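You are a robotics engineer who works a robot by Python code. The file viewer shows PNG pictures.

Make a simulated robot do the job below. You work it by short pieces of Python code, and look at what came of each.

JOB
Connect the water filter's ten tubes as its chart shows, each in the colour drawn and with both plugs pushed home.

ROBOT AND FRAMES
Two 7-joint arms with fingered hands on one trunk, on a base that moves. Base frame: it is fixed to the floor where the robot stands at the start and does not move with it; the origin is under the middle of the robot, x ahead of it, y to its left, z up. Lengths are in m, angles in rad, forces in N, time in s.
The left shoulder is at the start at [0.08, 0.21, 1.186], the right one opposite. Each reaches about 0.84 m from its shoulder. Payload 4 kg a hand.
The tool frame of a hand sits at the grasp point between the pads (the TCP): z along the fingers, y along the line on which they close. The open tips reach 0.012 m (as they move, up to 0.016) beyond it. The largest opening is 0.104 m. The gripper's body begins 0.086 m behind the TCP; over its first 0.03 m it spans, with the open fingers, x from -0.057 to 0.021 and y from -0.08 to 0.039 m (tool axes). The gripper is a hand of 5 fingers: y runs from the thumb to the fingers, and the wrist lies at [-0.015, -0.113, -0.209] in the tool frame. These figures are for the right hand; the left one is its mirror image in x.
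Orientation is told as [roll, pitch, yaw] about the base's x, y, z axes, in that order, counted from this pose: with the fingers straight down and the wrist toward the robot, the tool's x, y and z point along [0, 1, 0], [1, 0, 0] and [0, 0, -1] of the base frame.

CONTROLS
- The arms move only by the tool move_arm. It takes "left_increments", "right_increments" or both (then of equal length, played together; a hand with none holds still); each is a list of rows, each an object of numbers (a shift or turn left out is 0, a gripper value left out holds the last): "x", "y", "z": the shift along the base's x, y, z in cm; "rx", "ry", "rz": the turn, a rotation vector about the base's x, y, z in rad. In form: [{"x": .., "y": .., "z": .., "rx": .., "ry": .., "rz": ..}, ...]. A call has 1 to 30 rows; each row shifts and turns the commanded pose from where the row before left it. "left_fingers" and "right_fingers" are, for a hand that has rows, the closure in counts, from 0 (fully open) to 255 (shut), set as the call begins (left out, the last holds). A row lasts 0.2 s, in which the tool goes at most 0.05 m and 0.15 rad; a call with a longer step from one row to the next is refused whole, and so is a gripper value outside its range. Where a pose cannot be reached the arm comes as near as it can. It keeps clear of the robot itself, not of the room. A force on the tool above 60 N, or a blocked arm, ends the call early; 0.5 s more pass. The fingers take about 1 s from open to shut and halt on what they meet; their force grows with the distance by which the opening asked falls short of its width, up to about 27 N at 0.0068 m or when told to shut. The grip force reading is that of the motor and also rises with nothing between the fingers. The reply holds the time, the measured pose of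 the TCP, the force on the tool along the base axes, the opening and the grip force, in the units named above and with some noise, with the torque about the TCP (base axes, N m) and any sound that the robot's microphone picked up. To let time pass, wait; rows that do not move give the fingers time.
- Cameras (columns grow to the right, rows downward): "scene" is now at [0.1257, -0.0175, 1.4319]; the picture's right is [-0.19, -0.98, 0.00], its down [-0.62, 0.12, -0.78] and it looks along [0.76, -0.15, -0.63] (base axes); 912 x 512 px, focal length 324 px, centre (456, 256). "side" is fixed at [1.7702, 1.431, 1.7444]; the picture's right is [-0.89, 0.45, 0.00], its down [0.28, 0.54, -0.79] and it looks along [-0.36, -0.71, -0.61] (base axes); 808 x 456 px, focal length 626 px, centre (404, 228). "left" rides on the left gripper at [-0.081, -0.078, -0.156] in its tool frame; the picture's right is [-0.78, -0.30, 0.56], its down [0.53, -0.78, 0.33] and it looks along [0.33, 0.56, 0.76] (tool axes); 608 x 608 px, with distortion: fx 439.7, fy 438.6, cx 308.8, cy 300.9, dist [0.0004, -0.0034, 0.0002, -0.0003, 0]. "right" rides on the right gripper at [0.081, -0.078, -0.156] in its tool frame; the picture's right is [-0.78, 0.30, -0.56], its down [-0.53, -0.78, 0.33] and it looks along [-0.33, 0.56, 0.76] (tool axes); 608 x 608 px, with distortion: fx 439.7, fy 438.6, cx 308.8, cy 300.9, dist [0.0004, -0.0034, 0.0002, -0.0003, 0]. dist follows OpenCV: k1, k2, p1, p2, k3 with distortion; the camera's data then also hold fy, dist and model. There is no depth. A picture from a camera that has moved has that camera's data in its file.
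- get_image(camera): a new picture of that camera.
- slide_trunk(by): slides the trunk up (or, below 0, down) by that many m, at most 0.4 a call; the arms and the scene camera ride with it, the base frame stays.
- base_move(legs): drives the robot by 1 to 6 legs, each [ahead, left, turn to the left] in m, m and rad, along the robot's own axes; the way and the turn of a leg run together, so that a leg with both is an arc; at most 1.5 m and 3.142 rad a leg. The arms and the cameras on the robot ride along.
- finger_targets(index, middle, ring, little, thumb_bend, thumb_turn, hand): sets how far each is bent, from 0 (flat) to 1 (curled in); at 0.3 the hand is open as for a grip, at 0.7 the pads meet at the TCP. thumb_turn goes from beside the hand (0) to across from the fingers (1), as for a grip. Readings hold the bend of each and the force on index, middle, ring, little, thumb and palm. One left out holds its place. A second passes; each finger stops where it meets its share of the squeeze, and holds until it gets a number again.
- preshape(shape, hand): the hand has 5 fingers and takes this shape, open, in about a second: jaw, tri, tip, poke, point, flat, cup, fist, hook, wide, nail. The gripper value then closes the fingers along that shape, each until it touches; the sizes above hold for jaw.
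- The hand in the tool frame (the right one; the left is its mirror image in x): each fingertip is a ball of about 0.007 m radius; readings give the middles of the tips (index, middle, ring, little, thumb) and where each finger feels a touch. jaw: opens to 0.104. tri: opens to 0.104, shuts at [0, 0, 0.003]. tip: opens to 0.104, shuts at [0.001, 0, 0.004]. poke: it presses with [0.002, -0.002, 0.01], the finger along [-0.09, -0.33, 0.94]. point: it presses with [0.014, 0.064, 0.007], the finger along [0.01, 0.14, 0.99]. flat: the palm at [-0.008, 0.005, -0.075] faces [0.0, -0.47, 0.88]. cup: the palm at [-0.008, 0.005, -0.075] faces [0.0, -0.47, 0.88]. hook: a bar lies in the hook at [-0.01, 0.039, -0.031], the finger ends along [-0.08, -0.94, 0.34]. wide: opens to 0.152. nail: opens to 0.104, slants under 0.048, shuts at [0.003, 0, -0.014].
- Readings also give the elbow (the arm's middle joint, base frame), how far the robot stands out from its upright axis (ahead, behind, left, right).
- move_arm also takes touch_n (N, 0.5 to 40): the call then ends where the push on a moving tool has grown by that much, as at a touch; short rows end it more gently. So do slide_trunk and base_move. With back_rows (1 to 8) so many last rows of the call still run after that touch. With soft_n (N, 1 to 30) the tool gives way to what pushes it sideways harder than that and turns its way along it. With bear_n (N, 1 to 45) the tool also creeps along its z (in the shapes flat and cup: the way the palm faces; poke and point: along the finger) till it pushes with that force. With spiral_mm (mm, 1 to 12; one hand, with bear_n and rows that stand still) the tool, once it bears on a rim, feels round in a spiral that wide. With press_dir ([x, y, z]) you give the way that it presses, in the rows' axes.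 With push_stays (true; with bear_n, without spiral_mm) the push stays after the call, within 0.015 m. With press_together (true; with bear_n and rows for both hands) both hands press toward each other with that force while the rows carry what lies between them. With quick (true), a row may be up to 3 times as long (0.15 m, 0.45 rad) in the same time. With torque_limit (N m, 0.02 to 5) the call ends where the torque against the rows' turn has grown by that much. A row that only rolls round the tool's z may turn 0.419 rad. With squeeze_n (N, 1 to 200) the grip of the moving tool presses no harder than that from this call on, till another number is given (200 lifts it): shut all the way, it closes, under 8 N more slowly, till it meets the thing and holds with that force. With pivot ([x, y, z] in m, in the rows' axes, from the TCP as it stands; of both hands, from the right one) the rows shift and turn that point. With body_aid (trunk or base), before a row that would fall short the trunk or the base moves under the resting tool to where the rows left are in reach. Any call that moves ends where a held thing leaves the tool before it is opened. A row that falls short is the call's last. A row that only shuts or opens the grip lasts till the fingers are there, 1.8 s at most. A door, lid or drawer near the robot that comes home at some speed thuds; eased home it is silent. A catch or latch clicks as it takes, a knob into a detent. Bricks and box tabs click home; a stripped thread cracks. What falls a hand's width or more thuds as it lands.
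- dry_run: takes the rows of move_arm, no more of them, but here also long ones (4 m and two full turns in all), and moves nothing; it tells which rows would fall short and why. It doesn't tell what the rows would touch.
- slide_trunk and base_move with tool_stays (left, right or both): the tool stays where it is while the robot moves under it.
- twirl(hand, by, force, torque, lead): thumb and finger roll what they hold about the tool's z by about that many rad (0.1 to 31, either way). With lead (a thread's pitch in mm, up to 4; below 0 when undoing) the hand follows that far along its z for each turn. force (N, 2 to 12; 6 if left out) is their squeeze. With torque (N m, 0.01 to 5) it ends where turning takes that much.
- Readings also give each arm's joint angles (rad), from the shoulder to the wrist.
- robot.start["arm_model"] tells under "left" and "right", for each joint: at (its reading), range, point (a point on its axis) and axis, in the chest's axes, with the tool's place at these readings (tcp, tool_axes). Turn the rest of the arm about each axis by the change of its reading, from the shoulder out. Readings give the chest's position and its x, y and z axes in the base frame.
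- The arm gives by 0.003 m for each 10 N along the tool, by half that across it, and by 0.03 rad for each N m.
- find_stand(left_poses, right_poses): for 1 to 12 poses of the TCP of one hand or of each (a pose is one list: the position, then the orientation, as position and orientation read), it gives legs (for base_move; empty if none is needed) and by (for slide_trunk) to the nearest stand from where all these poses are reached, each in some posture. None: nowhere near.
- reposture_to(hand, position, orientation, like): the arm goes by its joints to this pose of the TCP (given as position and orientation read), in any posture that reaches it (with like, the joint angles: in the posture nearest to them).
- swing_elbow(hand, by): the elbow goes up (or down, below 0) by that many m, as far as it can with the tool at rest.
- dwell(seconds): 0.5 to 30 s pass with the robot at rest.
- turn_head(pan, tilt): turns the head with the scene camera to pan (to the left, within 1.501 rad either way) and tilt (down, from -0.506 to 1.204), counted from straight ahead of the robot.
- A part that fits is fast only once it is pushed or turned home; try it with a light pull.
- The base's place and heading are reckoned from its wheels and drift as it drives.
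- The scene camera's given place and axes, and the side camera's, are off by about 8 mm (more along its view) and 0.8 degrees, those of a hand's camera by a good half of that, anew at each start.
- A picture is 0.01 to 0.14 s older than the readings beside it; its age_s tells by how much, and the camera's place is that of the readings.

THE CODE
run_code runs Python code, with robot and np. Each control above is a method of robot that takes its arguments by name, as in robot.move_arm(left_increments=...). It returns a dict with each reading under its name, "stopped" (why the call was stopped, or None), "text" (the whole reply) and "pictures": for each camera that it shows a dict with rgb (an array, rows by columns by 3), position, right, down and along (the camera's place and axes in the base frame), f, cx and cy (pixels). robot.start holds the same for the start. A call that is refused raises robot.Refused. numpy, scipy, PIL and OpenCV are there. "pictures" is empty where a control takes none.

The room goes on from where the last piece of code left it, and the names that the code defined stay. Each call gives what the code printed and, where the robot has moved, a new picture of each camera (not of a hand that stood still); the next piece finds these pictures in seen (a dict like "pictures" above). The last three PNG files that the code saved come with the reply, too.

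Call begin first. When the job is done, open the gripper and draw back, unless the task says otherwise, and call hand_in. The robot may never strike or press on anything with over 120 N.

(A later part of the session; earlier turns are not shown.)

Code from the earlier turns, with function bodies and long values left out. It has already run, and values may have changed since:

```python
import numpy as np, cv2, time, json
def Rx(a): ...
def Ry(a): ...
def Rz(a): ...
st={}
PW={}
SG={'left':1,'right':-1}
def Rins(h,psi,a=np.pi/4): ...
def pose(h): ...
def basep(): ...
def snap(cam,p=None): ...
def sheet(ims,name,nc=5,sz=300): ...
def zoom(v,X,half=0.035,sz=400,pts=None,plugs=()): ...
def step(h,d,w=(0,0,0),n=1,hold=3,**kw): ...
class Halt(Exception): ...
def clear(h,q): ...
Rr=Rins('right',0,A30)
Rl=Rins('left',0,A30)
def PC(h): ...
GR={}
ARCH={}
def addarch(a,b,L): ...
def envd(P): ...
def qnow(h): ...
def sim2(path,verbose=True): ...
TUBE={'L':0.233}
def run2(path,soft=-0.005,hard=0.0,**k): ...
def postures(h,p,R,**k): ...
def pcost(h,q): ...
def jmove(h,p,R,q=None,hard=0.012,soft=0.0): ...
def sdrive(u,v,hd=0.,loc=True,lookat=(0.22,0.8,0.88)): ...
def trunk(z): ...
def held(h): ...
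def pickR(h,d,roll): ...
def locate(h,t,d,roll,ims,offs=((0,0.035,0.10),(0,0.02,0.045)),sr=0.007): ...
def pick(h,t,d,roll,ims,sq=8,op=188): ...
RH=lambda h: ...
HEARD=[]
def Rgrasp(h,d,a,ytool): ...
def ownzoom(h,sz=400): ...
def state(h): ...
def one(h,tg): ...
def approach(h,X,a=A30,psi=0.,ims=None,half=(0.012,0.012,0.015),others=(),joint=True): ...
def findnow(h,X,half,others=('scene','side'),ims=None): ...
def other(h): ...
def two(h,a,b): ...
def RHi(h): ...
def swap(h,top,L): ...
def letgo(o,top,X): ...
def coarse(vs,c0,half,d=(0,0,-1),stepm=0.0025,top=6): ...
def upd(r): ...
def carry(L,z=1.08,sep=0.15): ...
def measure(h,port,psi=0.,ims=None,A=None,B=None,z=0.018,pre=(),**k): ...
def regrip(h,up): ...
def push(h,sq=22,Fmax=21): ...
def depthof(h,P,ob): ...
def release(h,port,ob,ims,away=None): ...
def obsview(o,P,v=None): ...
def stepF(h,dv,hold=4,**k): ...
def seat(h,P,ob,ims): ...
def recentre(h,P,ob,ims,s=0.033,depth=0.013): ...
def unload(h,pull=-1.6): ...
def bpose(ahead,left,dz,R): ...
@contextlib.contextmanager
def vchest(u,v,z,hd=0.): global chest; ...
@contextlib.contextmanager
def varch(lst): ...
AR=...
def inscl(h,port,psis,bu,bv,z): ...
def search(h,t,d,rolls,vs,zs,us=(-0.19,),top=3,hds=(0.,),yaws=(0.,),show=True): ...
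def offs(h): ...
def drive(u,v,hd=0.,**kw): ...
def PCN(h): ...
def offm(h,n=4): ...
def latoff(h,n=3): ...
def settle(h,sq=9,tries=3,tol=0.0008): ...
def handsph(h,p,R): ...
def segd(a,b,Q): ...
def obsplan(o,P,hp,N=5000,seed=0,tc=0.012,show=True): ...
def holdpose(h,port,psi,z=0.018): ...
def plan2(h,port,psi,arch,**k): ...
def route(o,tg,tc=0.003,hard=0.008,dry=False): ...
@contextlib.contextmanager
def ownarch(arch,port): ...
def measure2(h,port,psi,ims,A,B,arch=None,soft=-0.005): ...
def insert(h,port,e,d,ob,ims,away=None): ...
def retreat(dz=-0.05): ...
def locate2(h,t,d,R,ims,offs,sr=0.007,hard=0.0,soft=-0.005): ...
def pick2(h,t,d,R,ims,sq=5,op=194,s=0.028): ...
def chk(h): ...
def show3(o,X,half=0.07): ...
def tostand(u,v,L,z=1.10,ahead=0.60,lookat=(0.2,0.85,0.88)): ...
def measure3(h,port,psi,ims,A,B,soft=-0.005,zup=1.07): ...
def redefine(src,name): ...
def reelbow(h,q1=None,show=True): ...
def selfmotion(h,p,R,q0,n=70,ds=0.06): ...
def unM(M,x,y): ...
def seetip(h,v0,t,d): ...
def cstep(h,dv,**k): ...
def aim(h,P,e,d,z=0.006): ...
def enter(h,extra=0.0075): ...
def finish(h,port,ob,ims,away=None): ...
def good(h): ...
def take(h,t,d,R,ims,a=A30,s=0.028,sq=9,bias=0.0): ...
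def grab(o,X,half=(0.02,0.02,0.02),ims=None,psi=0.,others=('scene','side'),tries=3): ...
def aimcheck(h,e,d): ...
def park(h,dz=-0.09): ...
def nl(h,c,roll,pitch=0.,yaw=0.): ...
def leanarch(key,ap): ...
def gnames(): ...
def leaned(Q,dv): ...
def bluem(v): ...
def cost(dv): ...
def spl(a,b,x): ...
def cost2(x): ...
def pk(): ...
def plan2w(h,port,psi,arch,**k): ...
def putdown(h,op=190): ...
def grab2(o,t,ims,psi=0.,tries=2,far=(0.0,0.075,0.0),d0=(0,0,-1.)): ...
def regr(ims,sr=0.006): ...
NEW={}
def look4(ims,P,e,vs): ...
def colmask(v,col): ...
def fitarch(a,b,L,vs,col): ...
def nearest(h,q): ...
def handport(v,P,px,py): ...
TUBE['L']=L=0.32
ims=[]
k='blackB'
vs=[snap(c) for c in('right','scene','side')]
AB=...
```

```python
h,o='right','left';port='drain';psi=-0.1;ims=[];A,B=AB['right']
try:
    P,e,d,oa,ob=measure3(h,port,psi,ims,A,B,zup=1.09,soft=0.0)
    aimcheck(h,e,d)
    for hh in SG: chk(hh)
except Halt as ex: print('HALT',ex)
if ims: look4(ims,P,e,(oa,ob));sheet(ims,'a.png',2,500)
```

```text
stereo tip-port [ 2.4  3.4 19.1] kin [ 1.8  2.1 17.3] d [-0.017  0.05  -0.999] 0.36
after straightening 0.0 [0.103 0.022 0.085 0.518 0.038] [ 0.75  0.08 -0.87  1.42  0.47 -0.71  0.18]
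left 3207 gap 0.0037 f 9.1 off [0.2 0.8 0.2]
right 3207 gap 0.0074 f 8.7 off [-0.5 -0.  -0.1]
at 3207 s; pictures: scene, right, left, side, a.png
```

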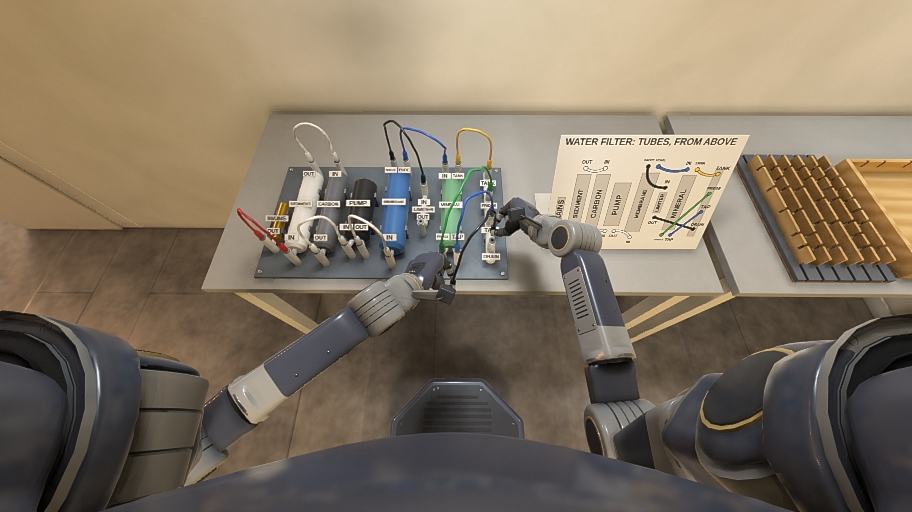

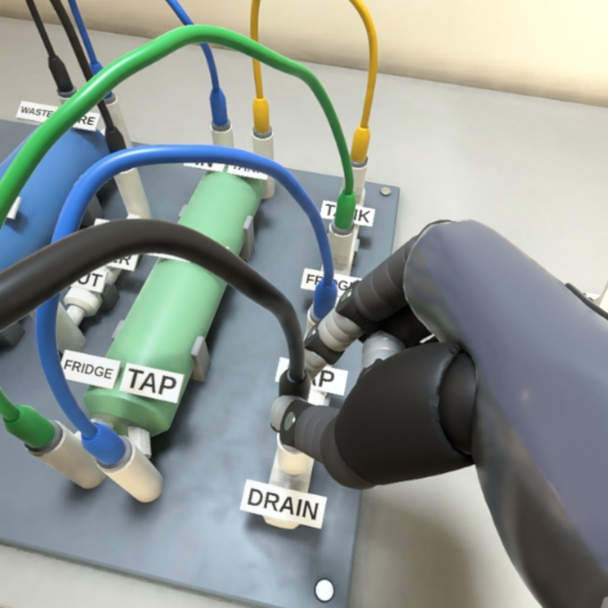

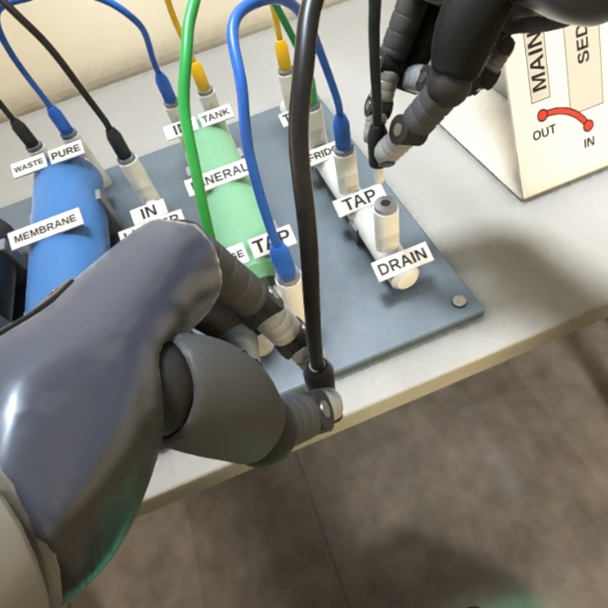

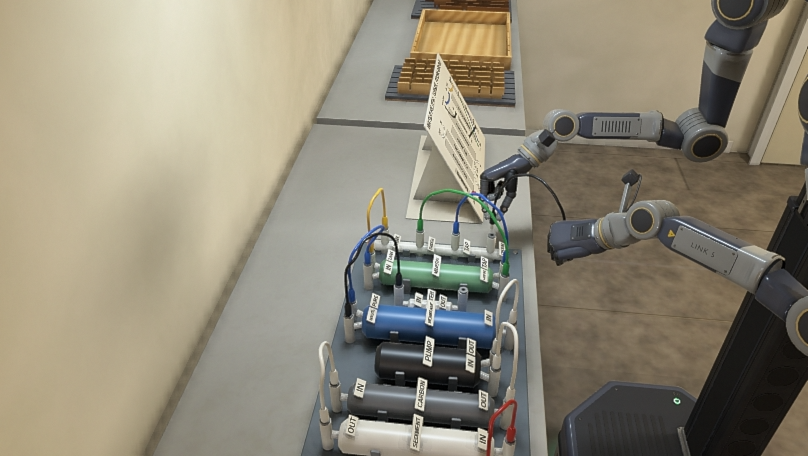

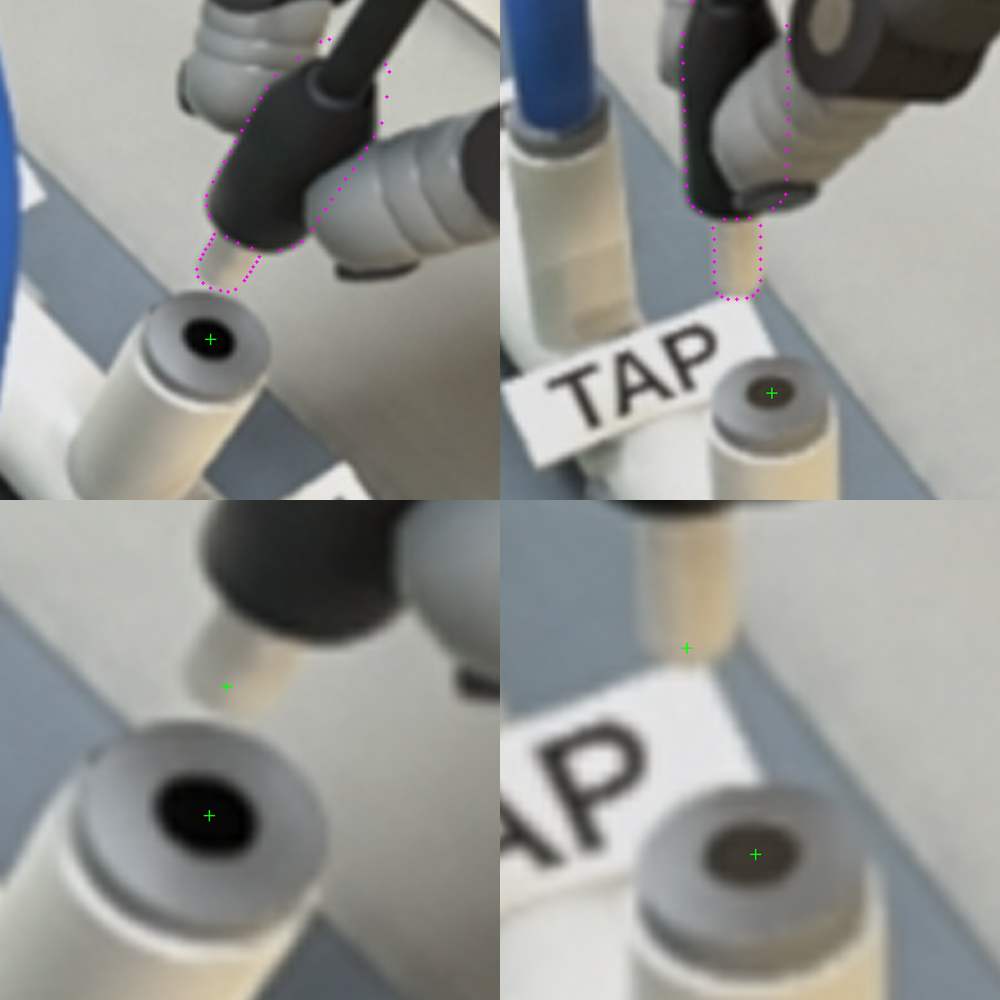

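```python
ims=[]
try:
    insert(h,port,e+np.array([-0.00045,-0.00025,0.0002]),d,ob,ims);chk(o)
except Halt as ex: print('HALT',ex)
sheet(ims,'a.png',4,300);print(HEARD[-2:],pose(h)[0])
```

```text
check side/up [0.75 0.5 ]
 enter [(np.float64(4.5), -0.2), (np.float64(3.0), -0.2), (np.float64(1.5), 0.0), (np.float64(0.0), 0.1), (np.float64(-1.5), 0.5), (np.float64(-3.0), 0.5), (np.float64(-4.5), 1.1), (np.float64(-6.0), 3.1), (np.float64(-7.5), 4.3), (np.float64(-9.0), 3.2), (np.float64(-10.5), 3.2), (np.float64(-12.0), 5.1), (np.float64(-13.5), 7.0)] onset -4.2
 recentre [-0.2]
 grip 21.6 [[0.0009, 0.0054, 0.0041], [-0.0004, -0.0073, 0.003]]
 push [([-3, 0, -8], [1, 1, 3], 23), ([-3, 0, -8], [1, 1, 6], 24), ([-1, 0, -9], [1, 1, 8], 24), ([-1, -1, -10], [1, 0, 11], 24), ([-1, -2, -10], [1, 1, 12], 23), ([0, 0, -13], [0, 1, 10], 23)] ['heard: snap']
 unload [8.6, 5.0, 1.8, -0.1]
left 3245 gap 0.0059 f 9.2 off [1.  0.1 0.1]
[(3001.9, 'heard: snap'), (3237.0, 'heard: snap')] [0.1003 0.555  0.9333]
at 3245 s; pictures: scene, right, side, a.png
```

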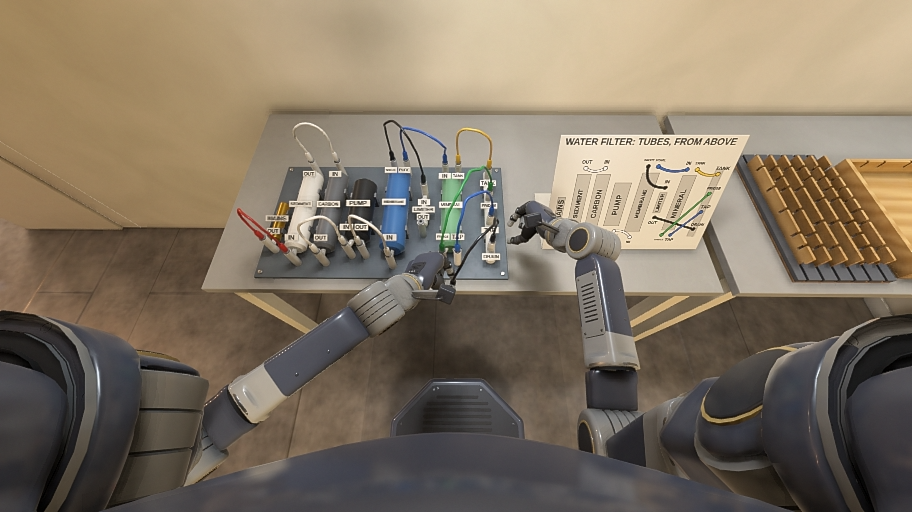

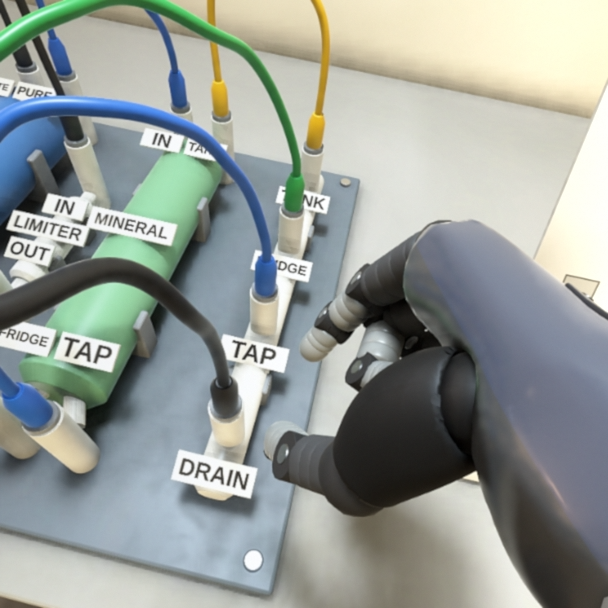

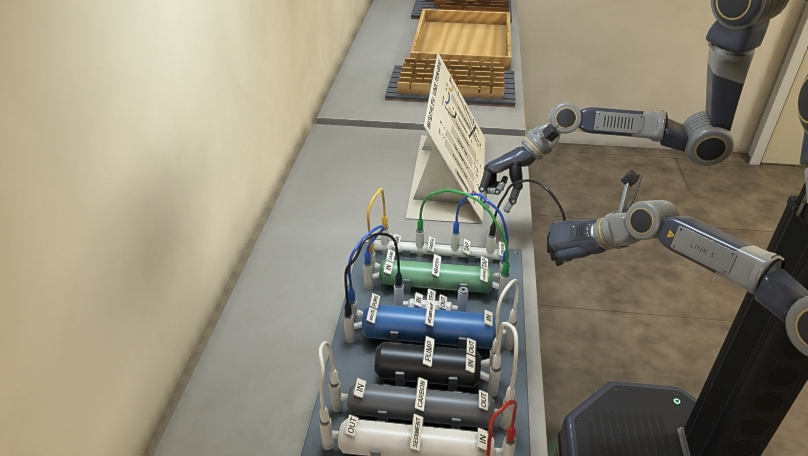

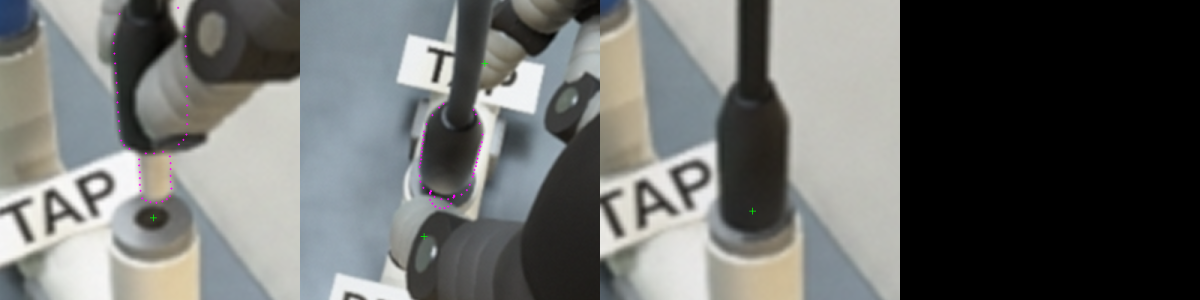

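```python
h,o='left','right';port='lim_out';psi=-0.65;ims=[];P=PW[port]
hp=holdpose(h,port,psi,0.05)
pl_,Rl_=pose('left');pr_,Rr_=pose('right')
pth=[((np.array([-0.02,0.73,0.985]),Rins(h,0.1,0.45)),(pr_+[-0.01,-0.02,0.03],Rr_)),
     one(h,(np.array([0.06,0.775,1.005]),Rins(h,-0.05,0.35))),
     one(h,(np.array([0.135,0.782,1.005]),Rins(h,-0.4,0.38))),
     one(h,(hp[0]+[0,0,0.015],hp[1])),one(h,hp)]
w=sim2(pth)
try:
    if w[:,4].min()<0.003 or w[:,0].max()>0.002: raise Halt('plan')
    for w_ in pth:
        run2([w_],ds=0.015,quiet=True,soft=0.0);chk(h);print(st['left_wrist_force'])
        ims.append(zoom(snap('side'),np.array([0.12,0.7,0.97]),half=0.15))
except Halt as ex: print('HALT',ex)
if ims: sheet(ims,'a.png',5,300)
```

```text
ik 0.0001 arms 0.149 tab/filt/chart/wall/tubes [0.149 0.082 0.089 0.527 0.065] span 0.000
ik 0.0000 arms 0.164 tab/filt/chart/wall/tubes [0.201 0.115 0.339 0.56  0.032] span 0.000
ik 0.0000 arms 0.195 tab/filt/chart/wall/tubes [0.211 0.125 0.319 0.472 0.045] span 0.000
ik 0.0000 arms 0.232 tab/filt/chart/wall/tubes [0.179 0.093 0.306 0.433 0.06 ] span 0.000
ik 0.0000 arms 0.231 tab/filt/chart/wall/tubes [0.164 0.078 0.305 0.433 0.056] span 0.000
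left 3247 gap 0.0058 f 8.7 off [-0.1  0.6 -0.4]
[0.9, 0.3, 0.1]
left 3249 gap 0.0059 f 9.5 off [ 0.4  0.5 -0.4]
[-0.1, -0.3, 0.2]
left 3251 gap 0.0063 f 9.6 off [ 0.4  0.1 -0.4]
[-0.7, -0.3, 0.0]
left 3252 gap 0.0066 f 9.6 off [ 0.1  0.4 -0.3]
[1.1, -0.4, -0.9]
left 3252 gap 0.0066 f 9.7 off [ 0.1  0.7 -0.3]
[0.4, -0.6, -0.1]
at 3252 s; pictures: scene, right, left, side, a.png
```

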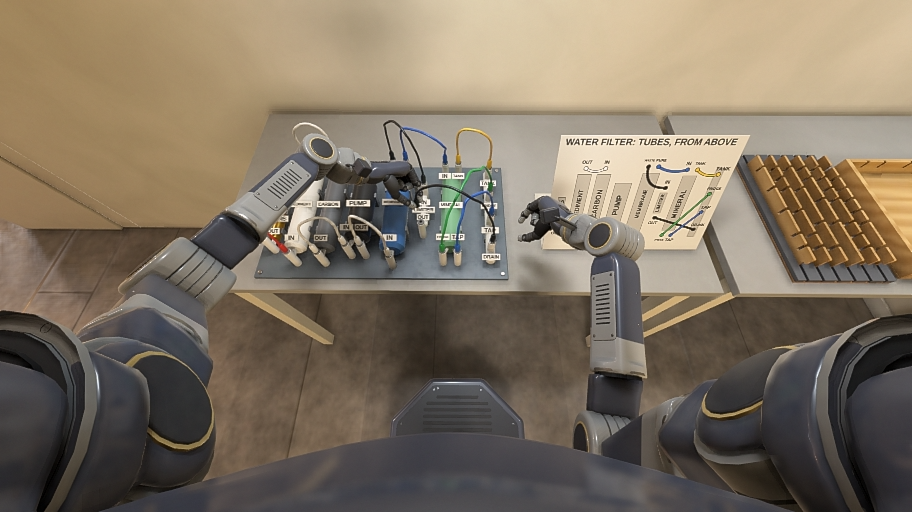

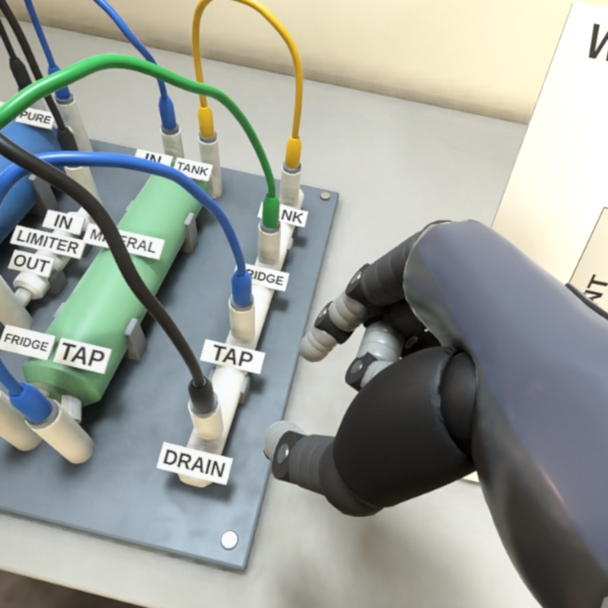

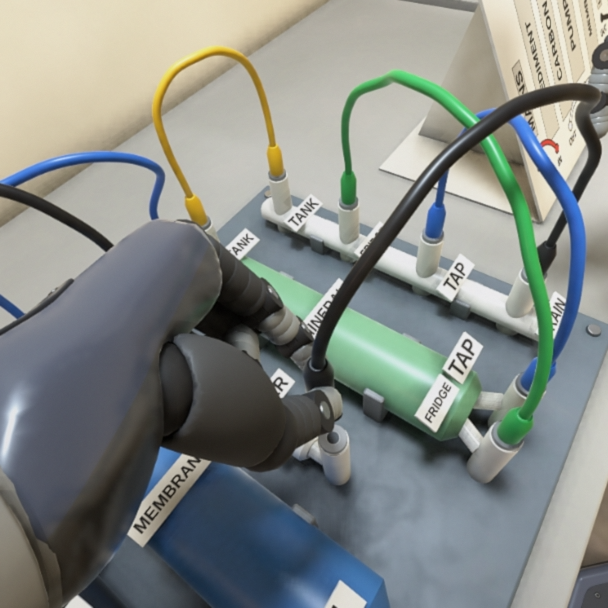

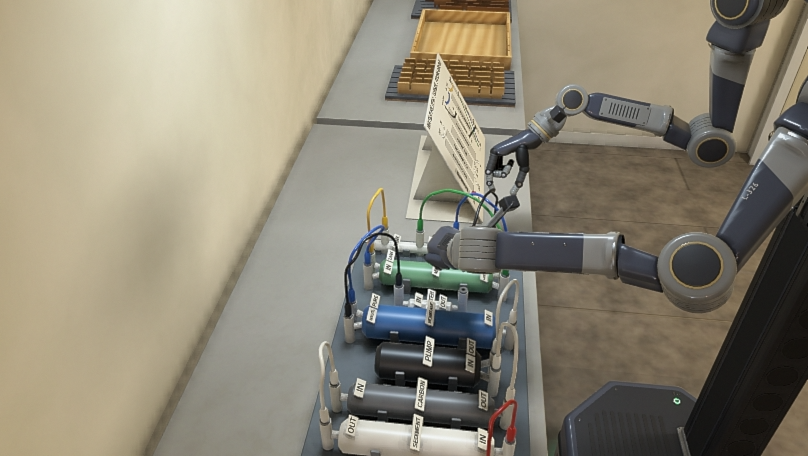

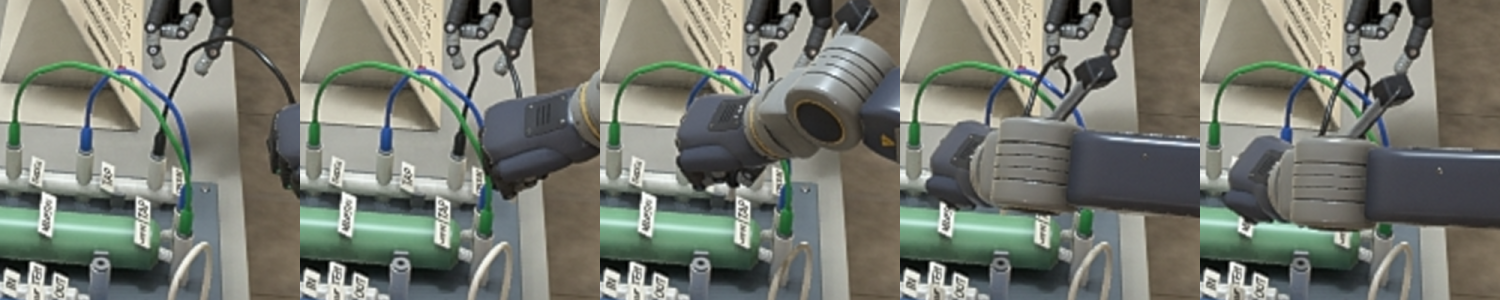

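```python
ims=[];ar=('drain','lim_out',0.32)
try:
    A,B=plan2w(h,port,psi,ar,N=30000,dumax=0.06,tc=0.02)
    with varch([ar]): print(route(o,A,dry=True)[0])
    P,e,d,oa,ob=measure2(h,port,psi,ims,A,B,ar)
    aimcheck(h,e,d);chk(h)
except Halt as ex: print('HALT',ex)
if ims: look4(ims,P,e,(oa,ob));sheet(ims,'a.png',2,500)
```

```text
obs 250 angle 0.75 [(array([-0.132, -0.136,  0.06 ]), np.float64(1.39), np.float64(-0.55)), (array([-0.102, -0.015,  0.07 ]), np.float64(1.39), np.float64(0.2))]
0.011246672672378048
stereo tip-port [ 2.5  0.  16.9] kin [-1.2 -0.7 17.4] d [-0.     0.007 -1.   ] 0.38
after straightening 0.0 [0.1   0.014 0.302 0.436 0.02 ] [ 0.44  0.79 -1.03  0.61  1.66 -1.   -0.82]
left 3259 gap 0.0049 f 8.9 off [ 0.4  0.7 -0.1]
at 3259 s; pictures: scene, right, left, side, a.png
```

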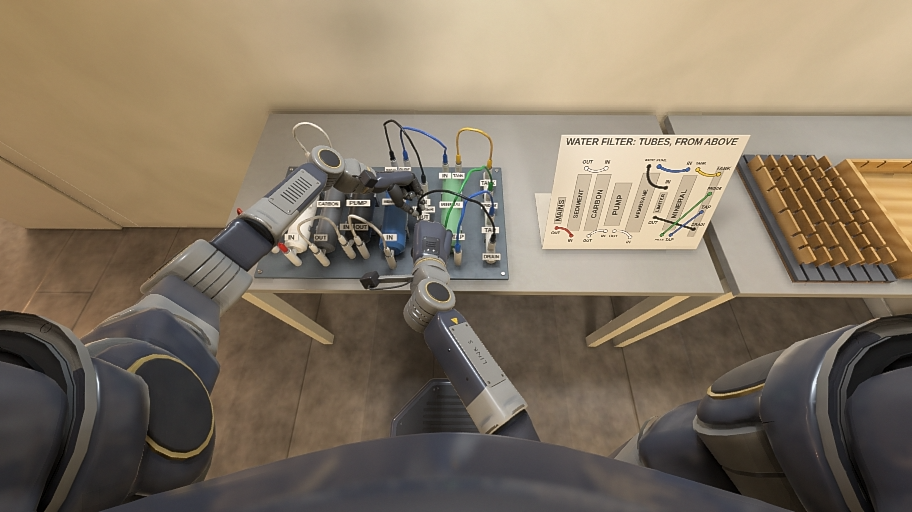

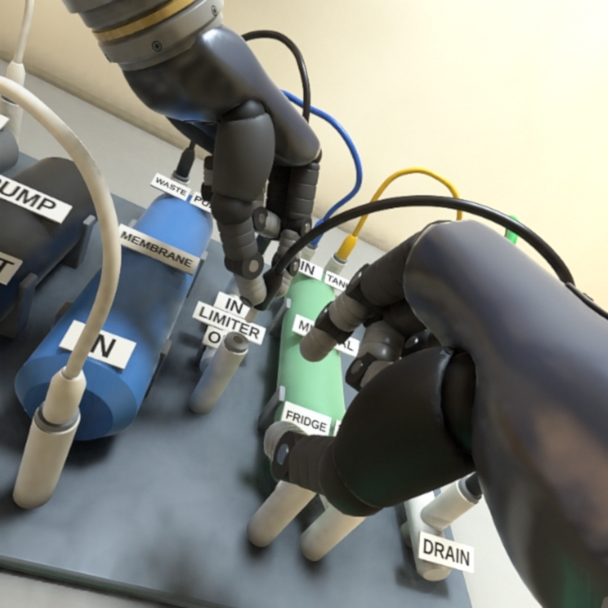

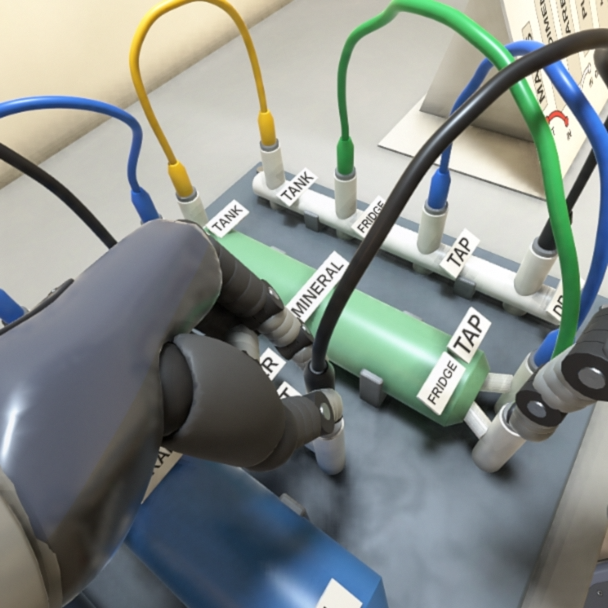

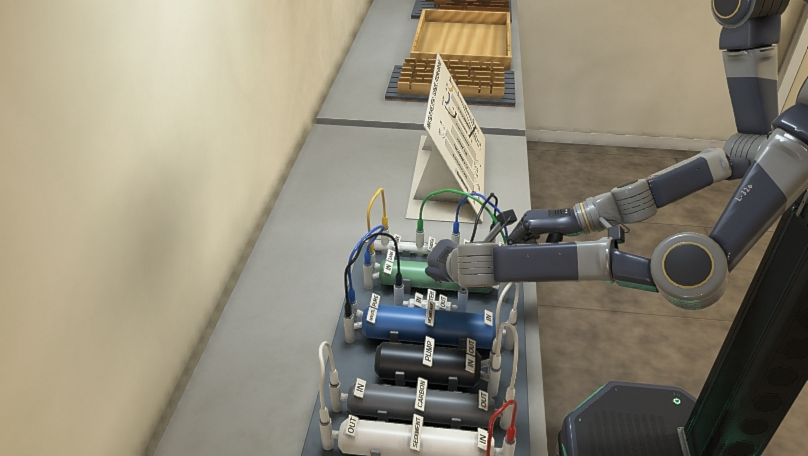

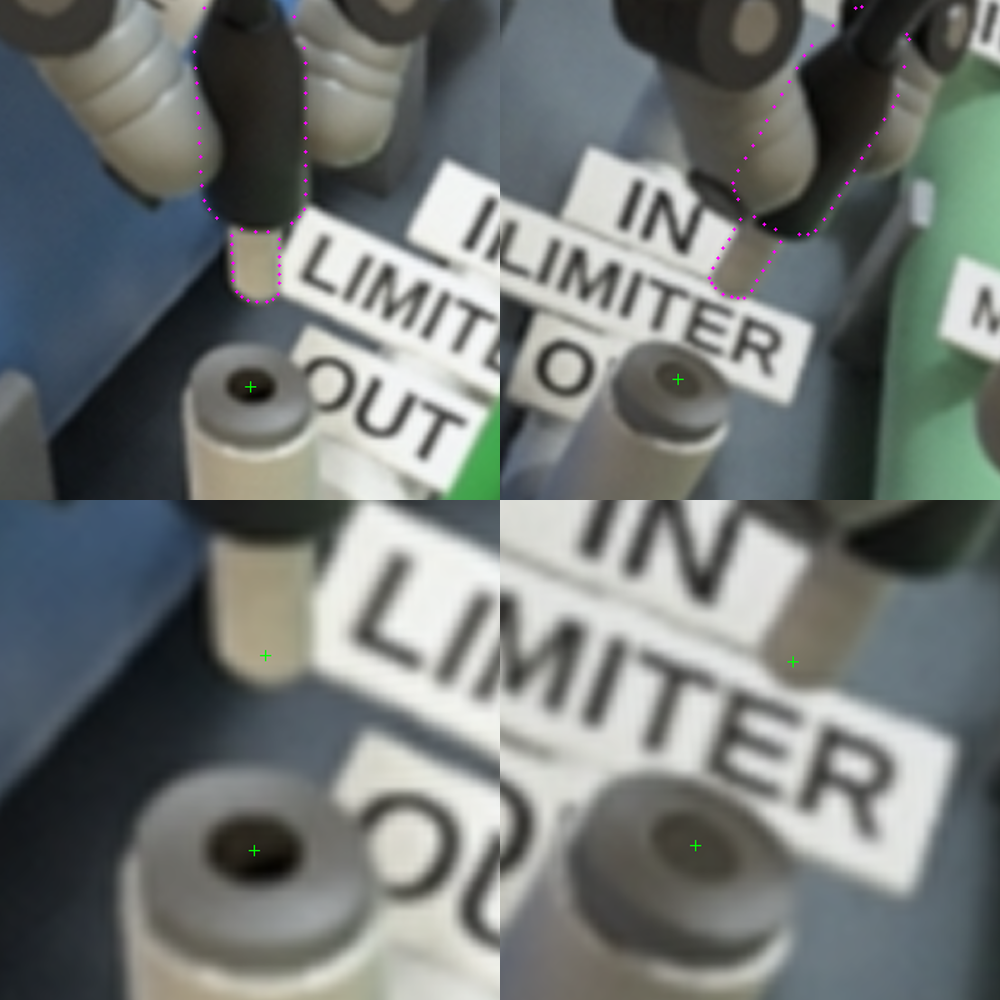

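```python
ims=[]
p_,R_=pose(h);w=sim2([one(h,(p_+[0,0,-0.034],R_))])
try:
    if w[0,1]<0.008: raise Halt('hands too close')
    insert(h,port,e+np.array([-0.0006,-0.00025,0.0003]),d,ob,ims)
except Halt as ex: print('HALT',ex)
if ims: sheet(ims,'a.png',4,300)
print(HEARD[-2:],pose(h)[0])
```

```text
ik 0.0000 arms 0.071 tab/filt/chart/wall/tubes [0.097 0.011 0.301 0.433 0.02 ] span 0.000
 check side/up [-1.5  0. ]
 check side/up [-0.25 -0.5 ]
 enter [(np.float64(4.5), 0.1), (np.float64(3.0), -0.2), (np.float64(1.5), -0.3), (np.float64(0.0), 0.2), (np.float64(-1.5), -0.1), (np.float64(-3.0), -0.4), (np.float64(-4.5), 0.4), (np.float64(-6.0), 2.4), (np.float64(-7.5), 3.5), (np.float64(-9.0), 4.3), (np.float64(-10.5), 3.6), (np.float64(-12.0), 3.9), (np.float64(-13.5), 5.2), (np.float64(-15.0), 5.7), (np.float64(-16.5), 7.8)] onset -4.6
 recentre [0.3]
 grip 20.7 [[-0.0008, 0.0051, 0.0043], [0.0, -0.0056, 0.0022]]
 push [([1, 1, -10], [1, -1, 3], 21), ([1, 1, -9], [0, 0, 6], 21), ([1, 1, -10], [-1, 1, 8], 21), ([1, 1, -12], [-1, 0, 9], 21), ([2, 1, -12], [-1, 1, 11], 22), ([2, 1, -15], [0, 0, 10], 22)] ['heard: snap']
 unload [7.1, 3.2, 1.1]
[(3237.0, 'heard: snap'), (3291.9, 'heard: snap')] [0.1785 0.8112 0.9315]
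at 3299 s; pictures: scene, left, side, a.png
```

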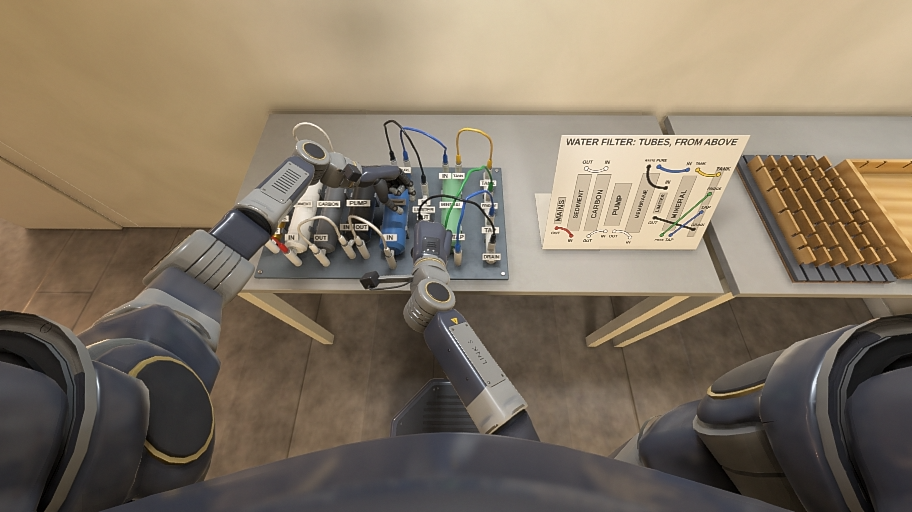

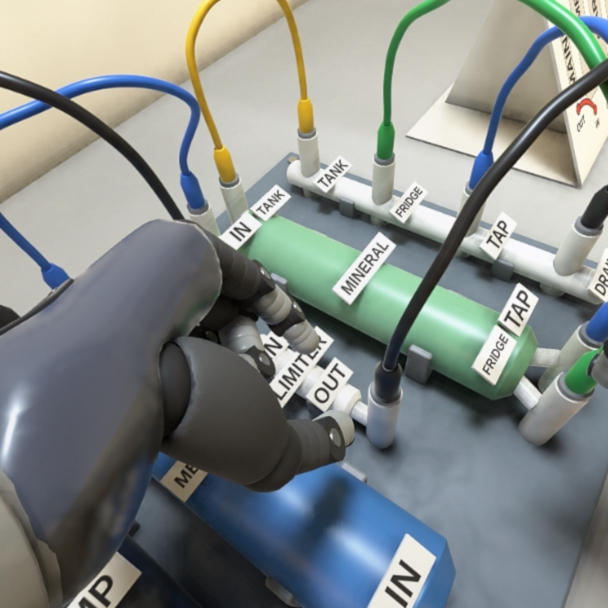

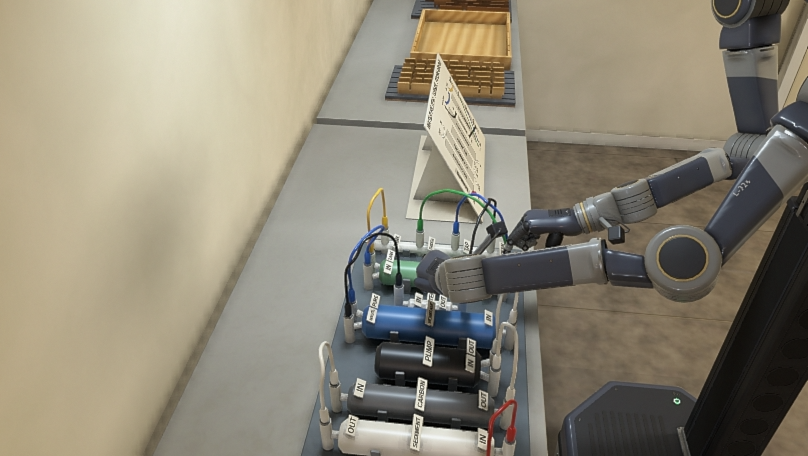

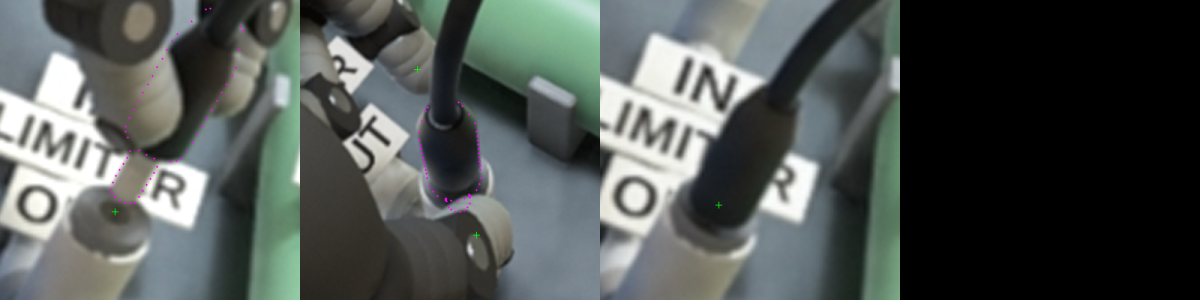

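```python
addarch('drain','lim_out',0.32)
pl_,Rl_=pose('left');pr_,Rr_=pose('right')
pth=[one('right',(pr_+[-0.06,0.0,0.01],Rr_)),one('left',(pl_+[0,0.005,0.08],Rl_)),((pl_+[-0.01,0.02,0.19],Rl_),(pr_+[-0.07,-0.06,0.03],Rr_)),((np.array([0.12,0.88,1.16]),Rins('left',-0.1,0.45)),(np.array([0.0,0.62,1.05]),Rins('right',-0.2,0.45)))]
w=sim2(pth)
try:
    run2(pth,ds=0.02,quiet=True,soft=0.0,hard=0.01)
except Halt as ex: print('HALT',ex)
print(sum('snap' in s for t_,s in HEARD),[x for x in HEARD if 'snap' not in x[1]])
print(qnow('left'),qnow('right'))
```

```text
ik 0.0000 arms 0.119 tab/filt/chart/wall/tubes [0.161 0.089 0.305 0.606 0.047] span 0.000
ik 0.0000 arms 0.135 tab/filt/chart/wall/tubes [0.171 0.085 0.338 0.417 0.046] span 0.000
ik 0.0000 arms 0.162 tab/filt/chart/wall/tubes [0.178 0.11  0.293 0.42  0.07 ] span 0.000
ik 0.0000 arms 0.223 tab/filt/chart/wall/tubes [0.218 0.14  0.247 0.451 0.077] span 0.000
18 [(846.0, 'heard: thud'), (1971.0, 'heard: thud, thud')]
[ 1.171  1.265 -1.456  1.747  1.36  -0.967  0.574] [ 0.415 -0.199 -0.693  2.162 -0.059 -1.239  0.572]
at 3304 s; pictures: scene, right, left, side
```

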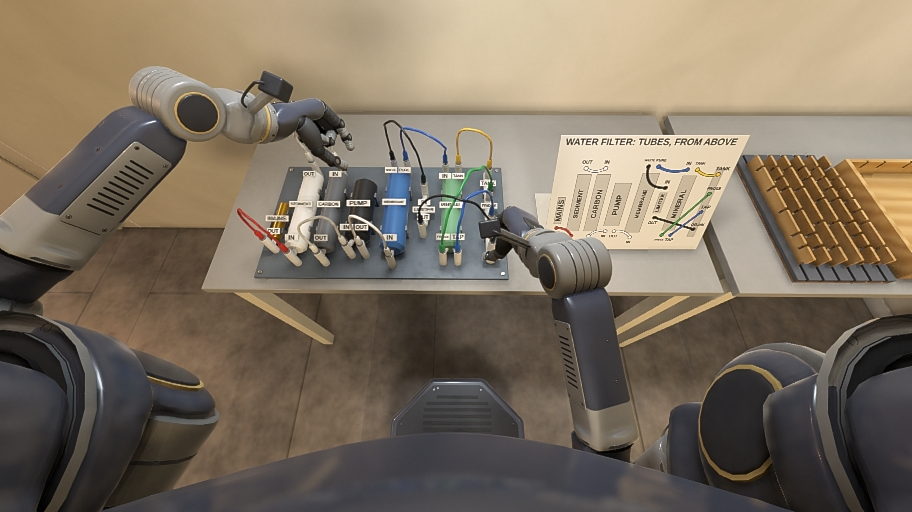

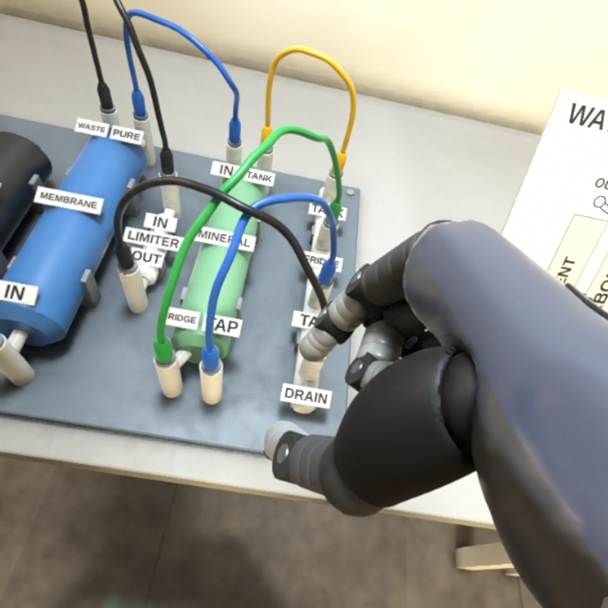

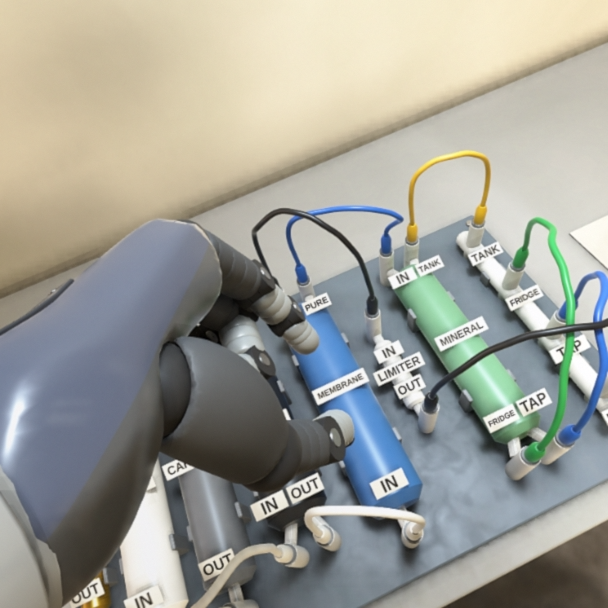

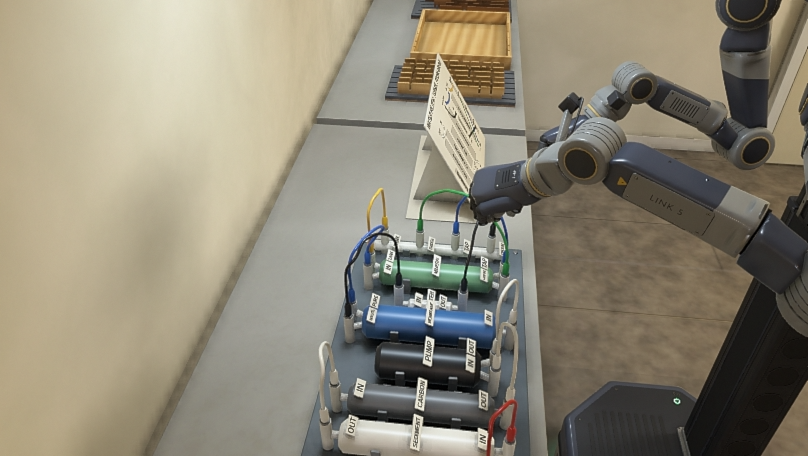

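```python
print([t_ for t_,s in HEARD if 'snap' in s])
INSP=[]
try:
    park('left',0.0)
    sdrive(-0.62,0.80,0,loc=False)
    Ri=Rz(-0.45)@Ry(-0.7)@Rins('right',0,0.35)
    b=basep();pi_=np.array([-0.075,0.60,0.925])
    qs=postures('right',pi_,Ri);print([q.round(2) for q in qs[:4]])
    try: jmove('right',pi_,Ri)
    except (Halt,robot.Refused) as ex:
        print(ex);run2([one('right',(pi_,Ri))],ds=0.02,soft=0.02,hard=0.03)
    INSP.append(snap('right'));print(INSP[-1]['position'],clear('right',qnow('right')))
except (Halt,RuntimeError) as ex: print('HALT',ex)
```

```text
[653.5, 712.3, 1016.0, 1077.4, 1291.9, 1375.9, 1582.2, 1634.1, 1819.3, 1892.0, 2238.3, 2284.9, 2555.3, 2600.8, 2950.4, 3001.9, 3237.0, 3291.9]
posture differs left [ 1.545  1.637 -1.079  2.004  1.59  -0.979  0.609] [ 1.03  1.12 -0.5   2.    1.14 -1.68  0.46]
[array([-0.01, -0.11, -0.07,  1.32,  1.  ,  0.3 , -0.67]), array([-0.65, -0.12,  0.48,  1.32,  1.19,  0.36, -0.77]), array([-1.66, -0.38,  1.03,  1.32, -1.44, -0.69,  2.29]), array([-1.73, -0.42,  1.03,  1.32, -1.39, -0.74,  2.3 ])]
[-0.2185  0.6934  1.0103] [0.1624 0.1361 0.2712 0.7255 0.1605]
at 3313 s; pictures: scene, right, left, side
```

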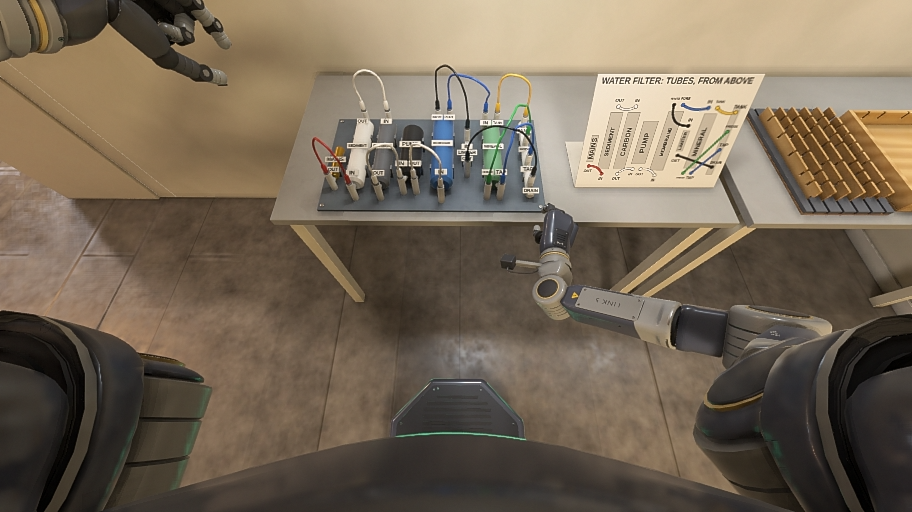

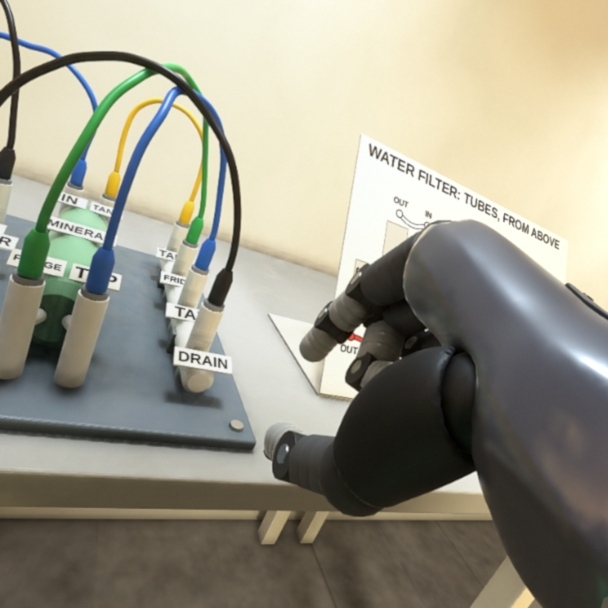

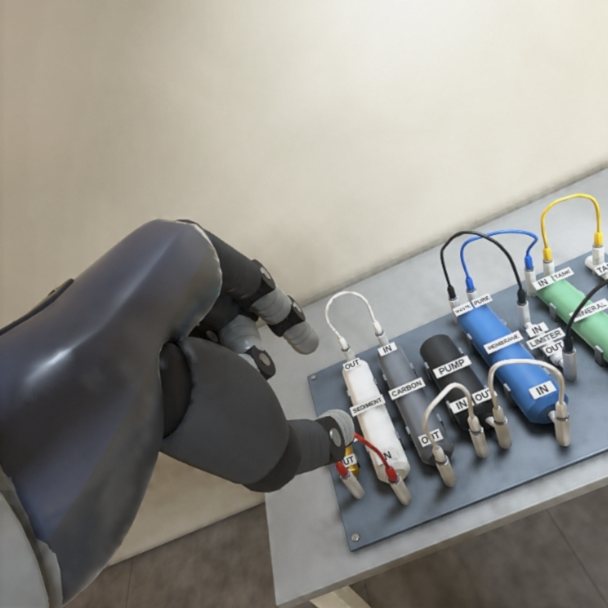

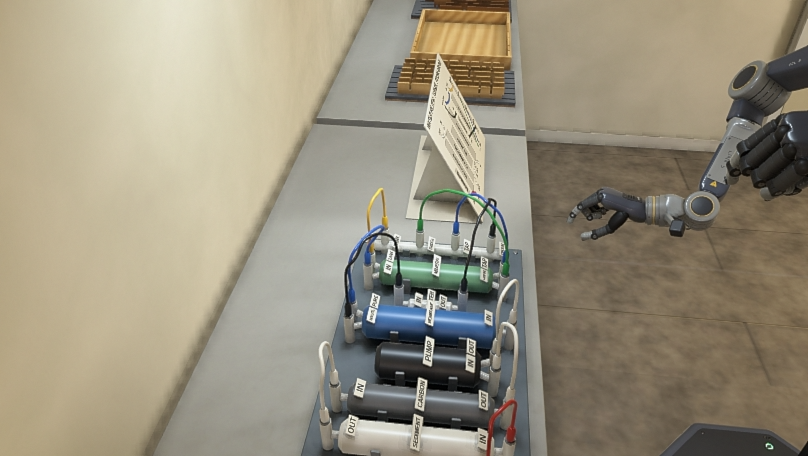

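```python
try:
    for vb in (0.92,1.04):
        sdrive(-0.62,vb,0,loc=False);step('right',(0,0,0),hold=2);INSP.append(snap('right'))
    p_,R_=pose('right')
    for dv_,yw in ((0.08,0.15),(0.16,0.35)):
        run2([one('right',(p_+[-0.01,dv_,0],Rz(yw)@R_))],ds=0.02,soft=0.02,hard=0.03,hold=2);INSP.append(snap('right'))
except (Halt,RuntimeError) as ex: print('HALT',ex)
print([v['position'].round(2) for v in INSP])
sheet([v['rgb'] for v in INSP[1:]],'a.png',2,608)
```

```text
[array([-0.22,  0.69,  1.01]), array([-0.22,  0.81,  1.01]), array([-0.22,  0.94,  1.01]), array([-0.24,  0.99,  1.01]), array([-0.26,  1.05,  1.01])]
at 3321 s; pictures: scene, right, left, side, a.png
```

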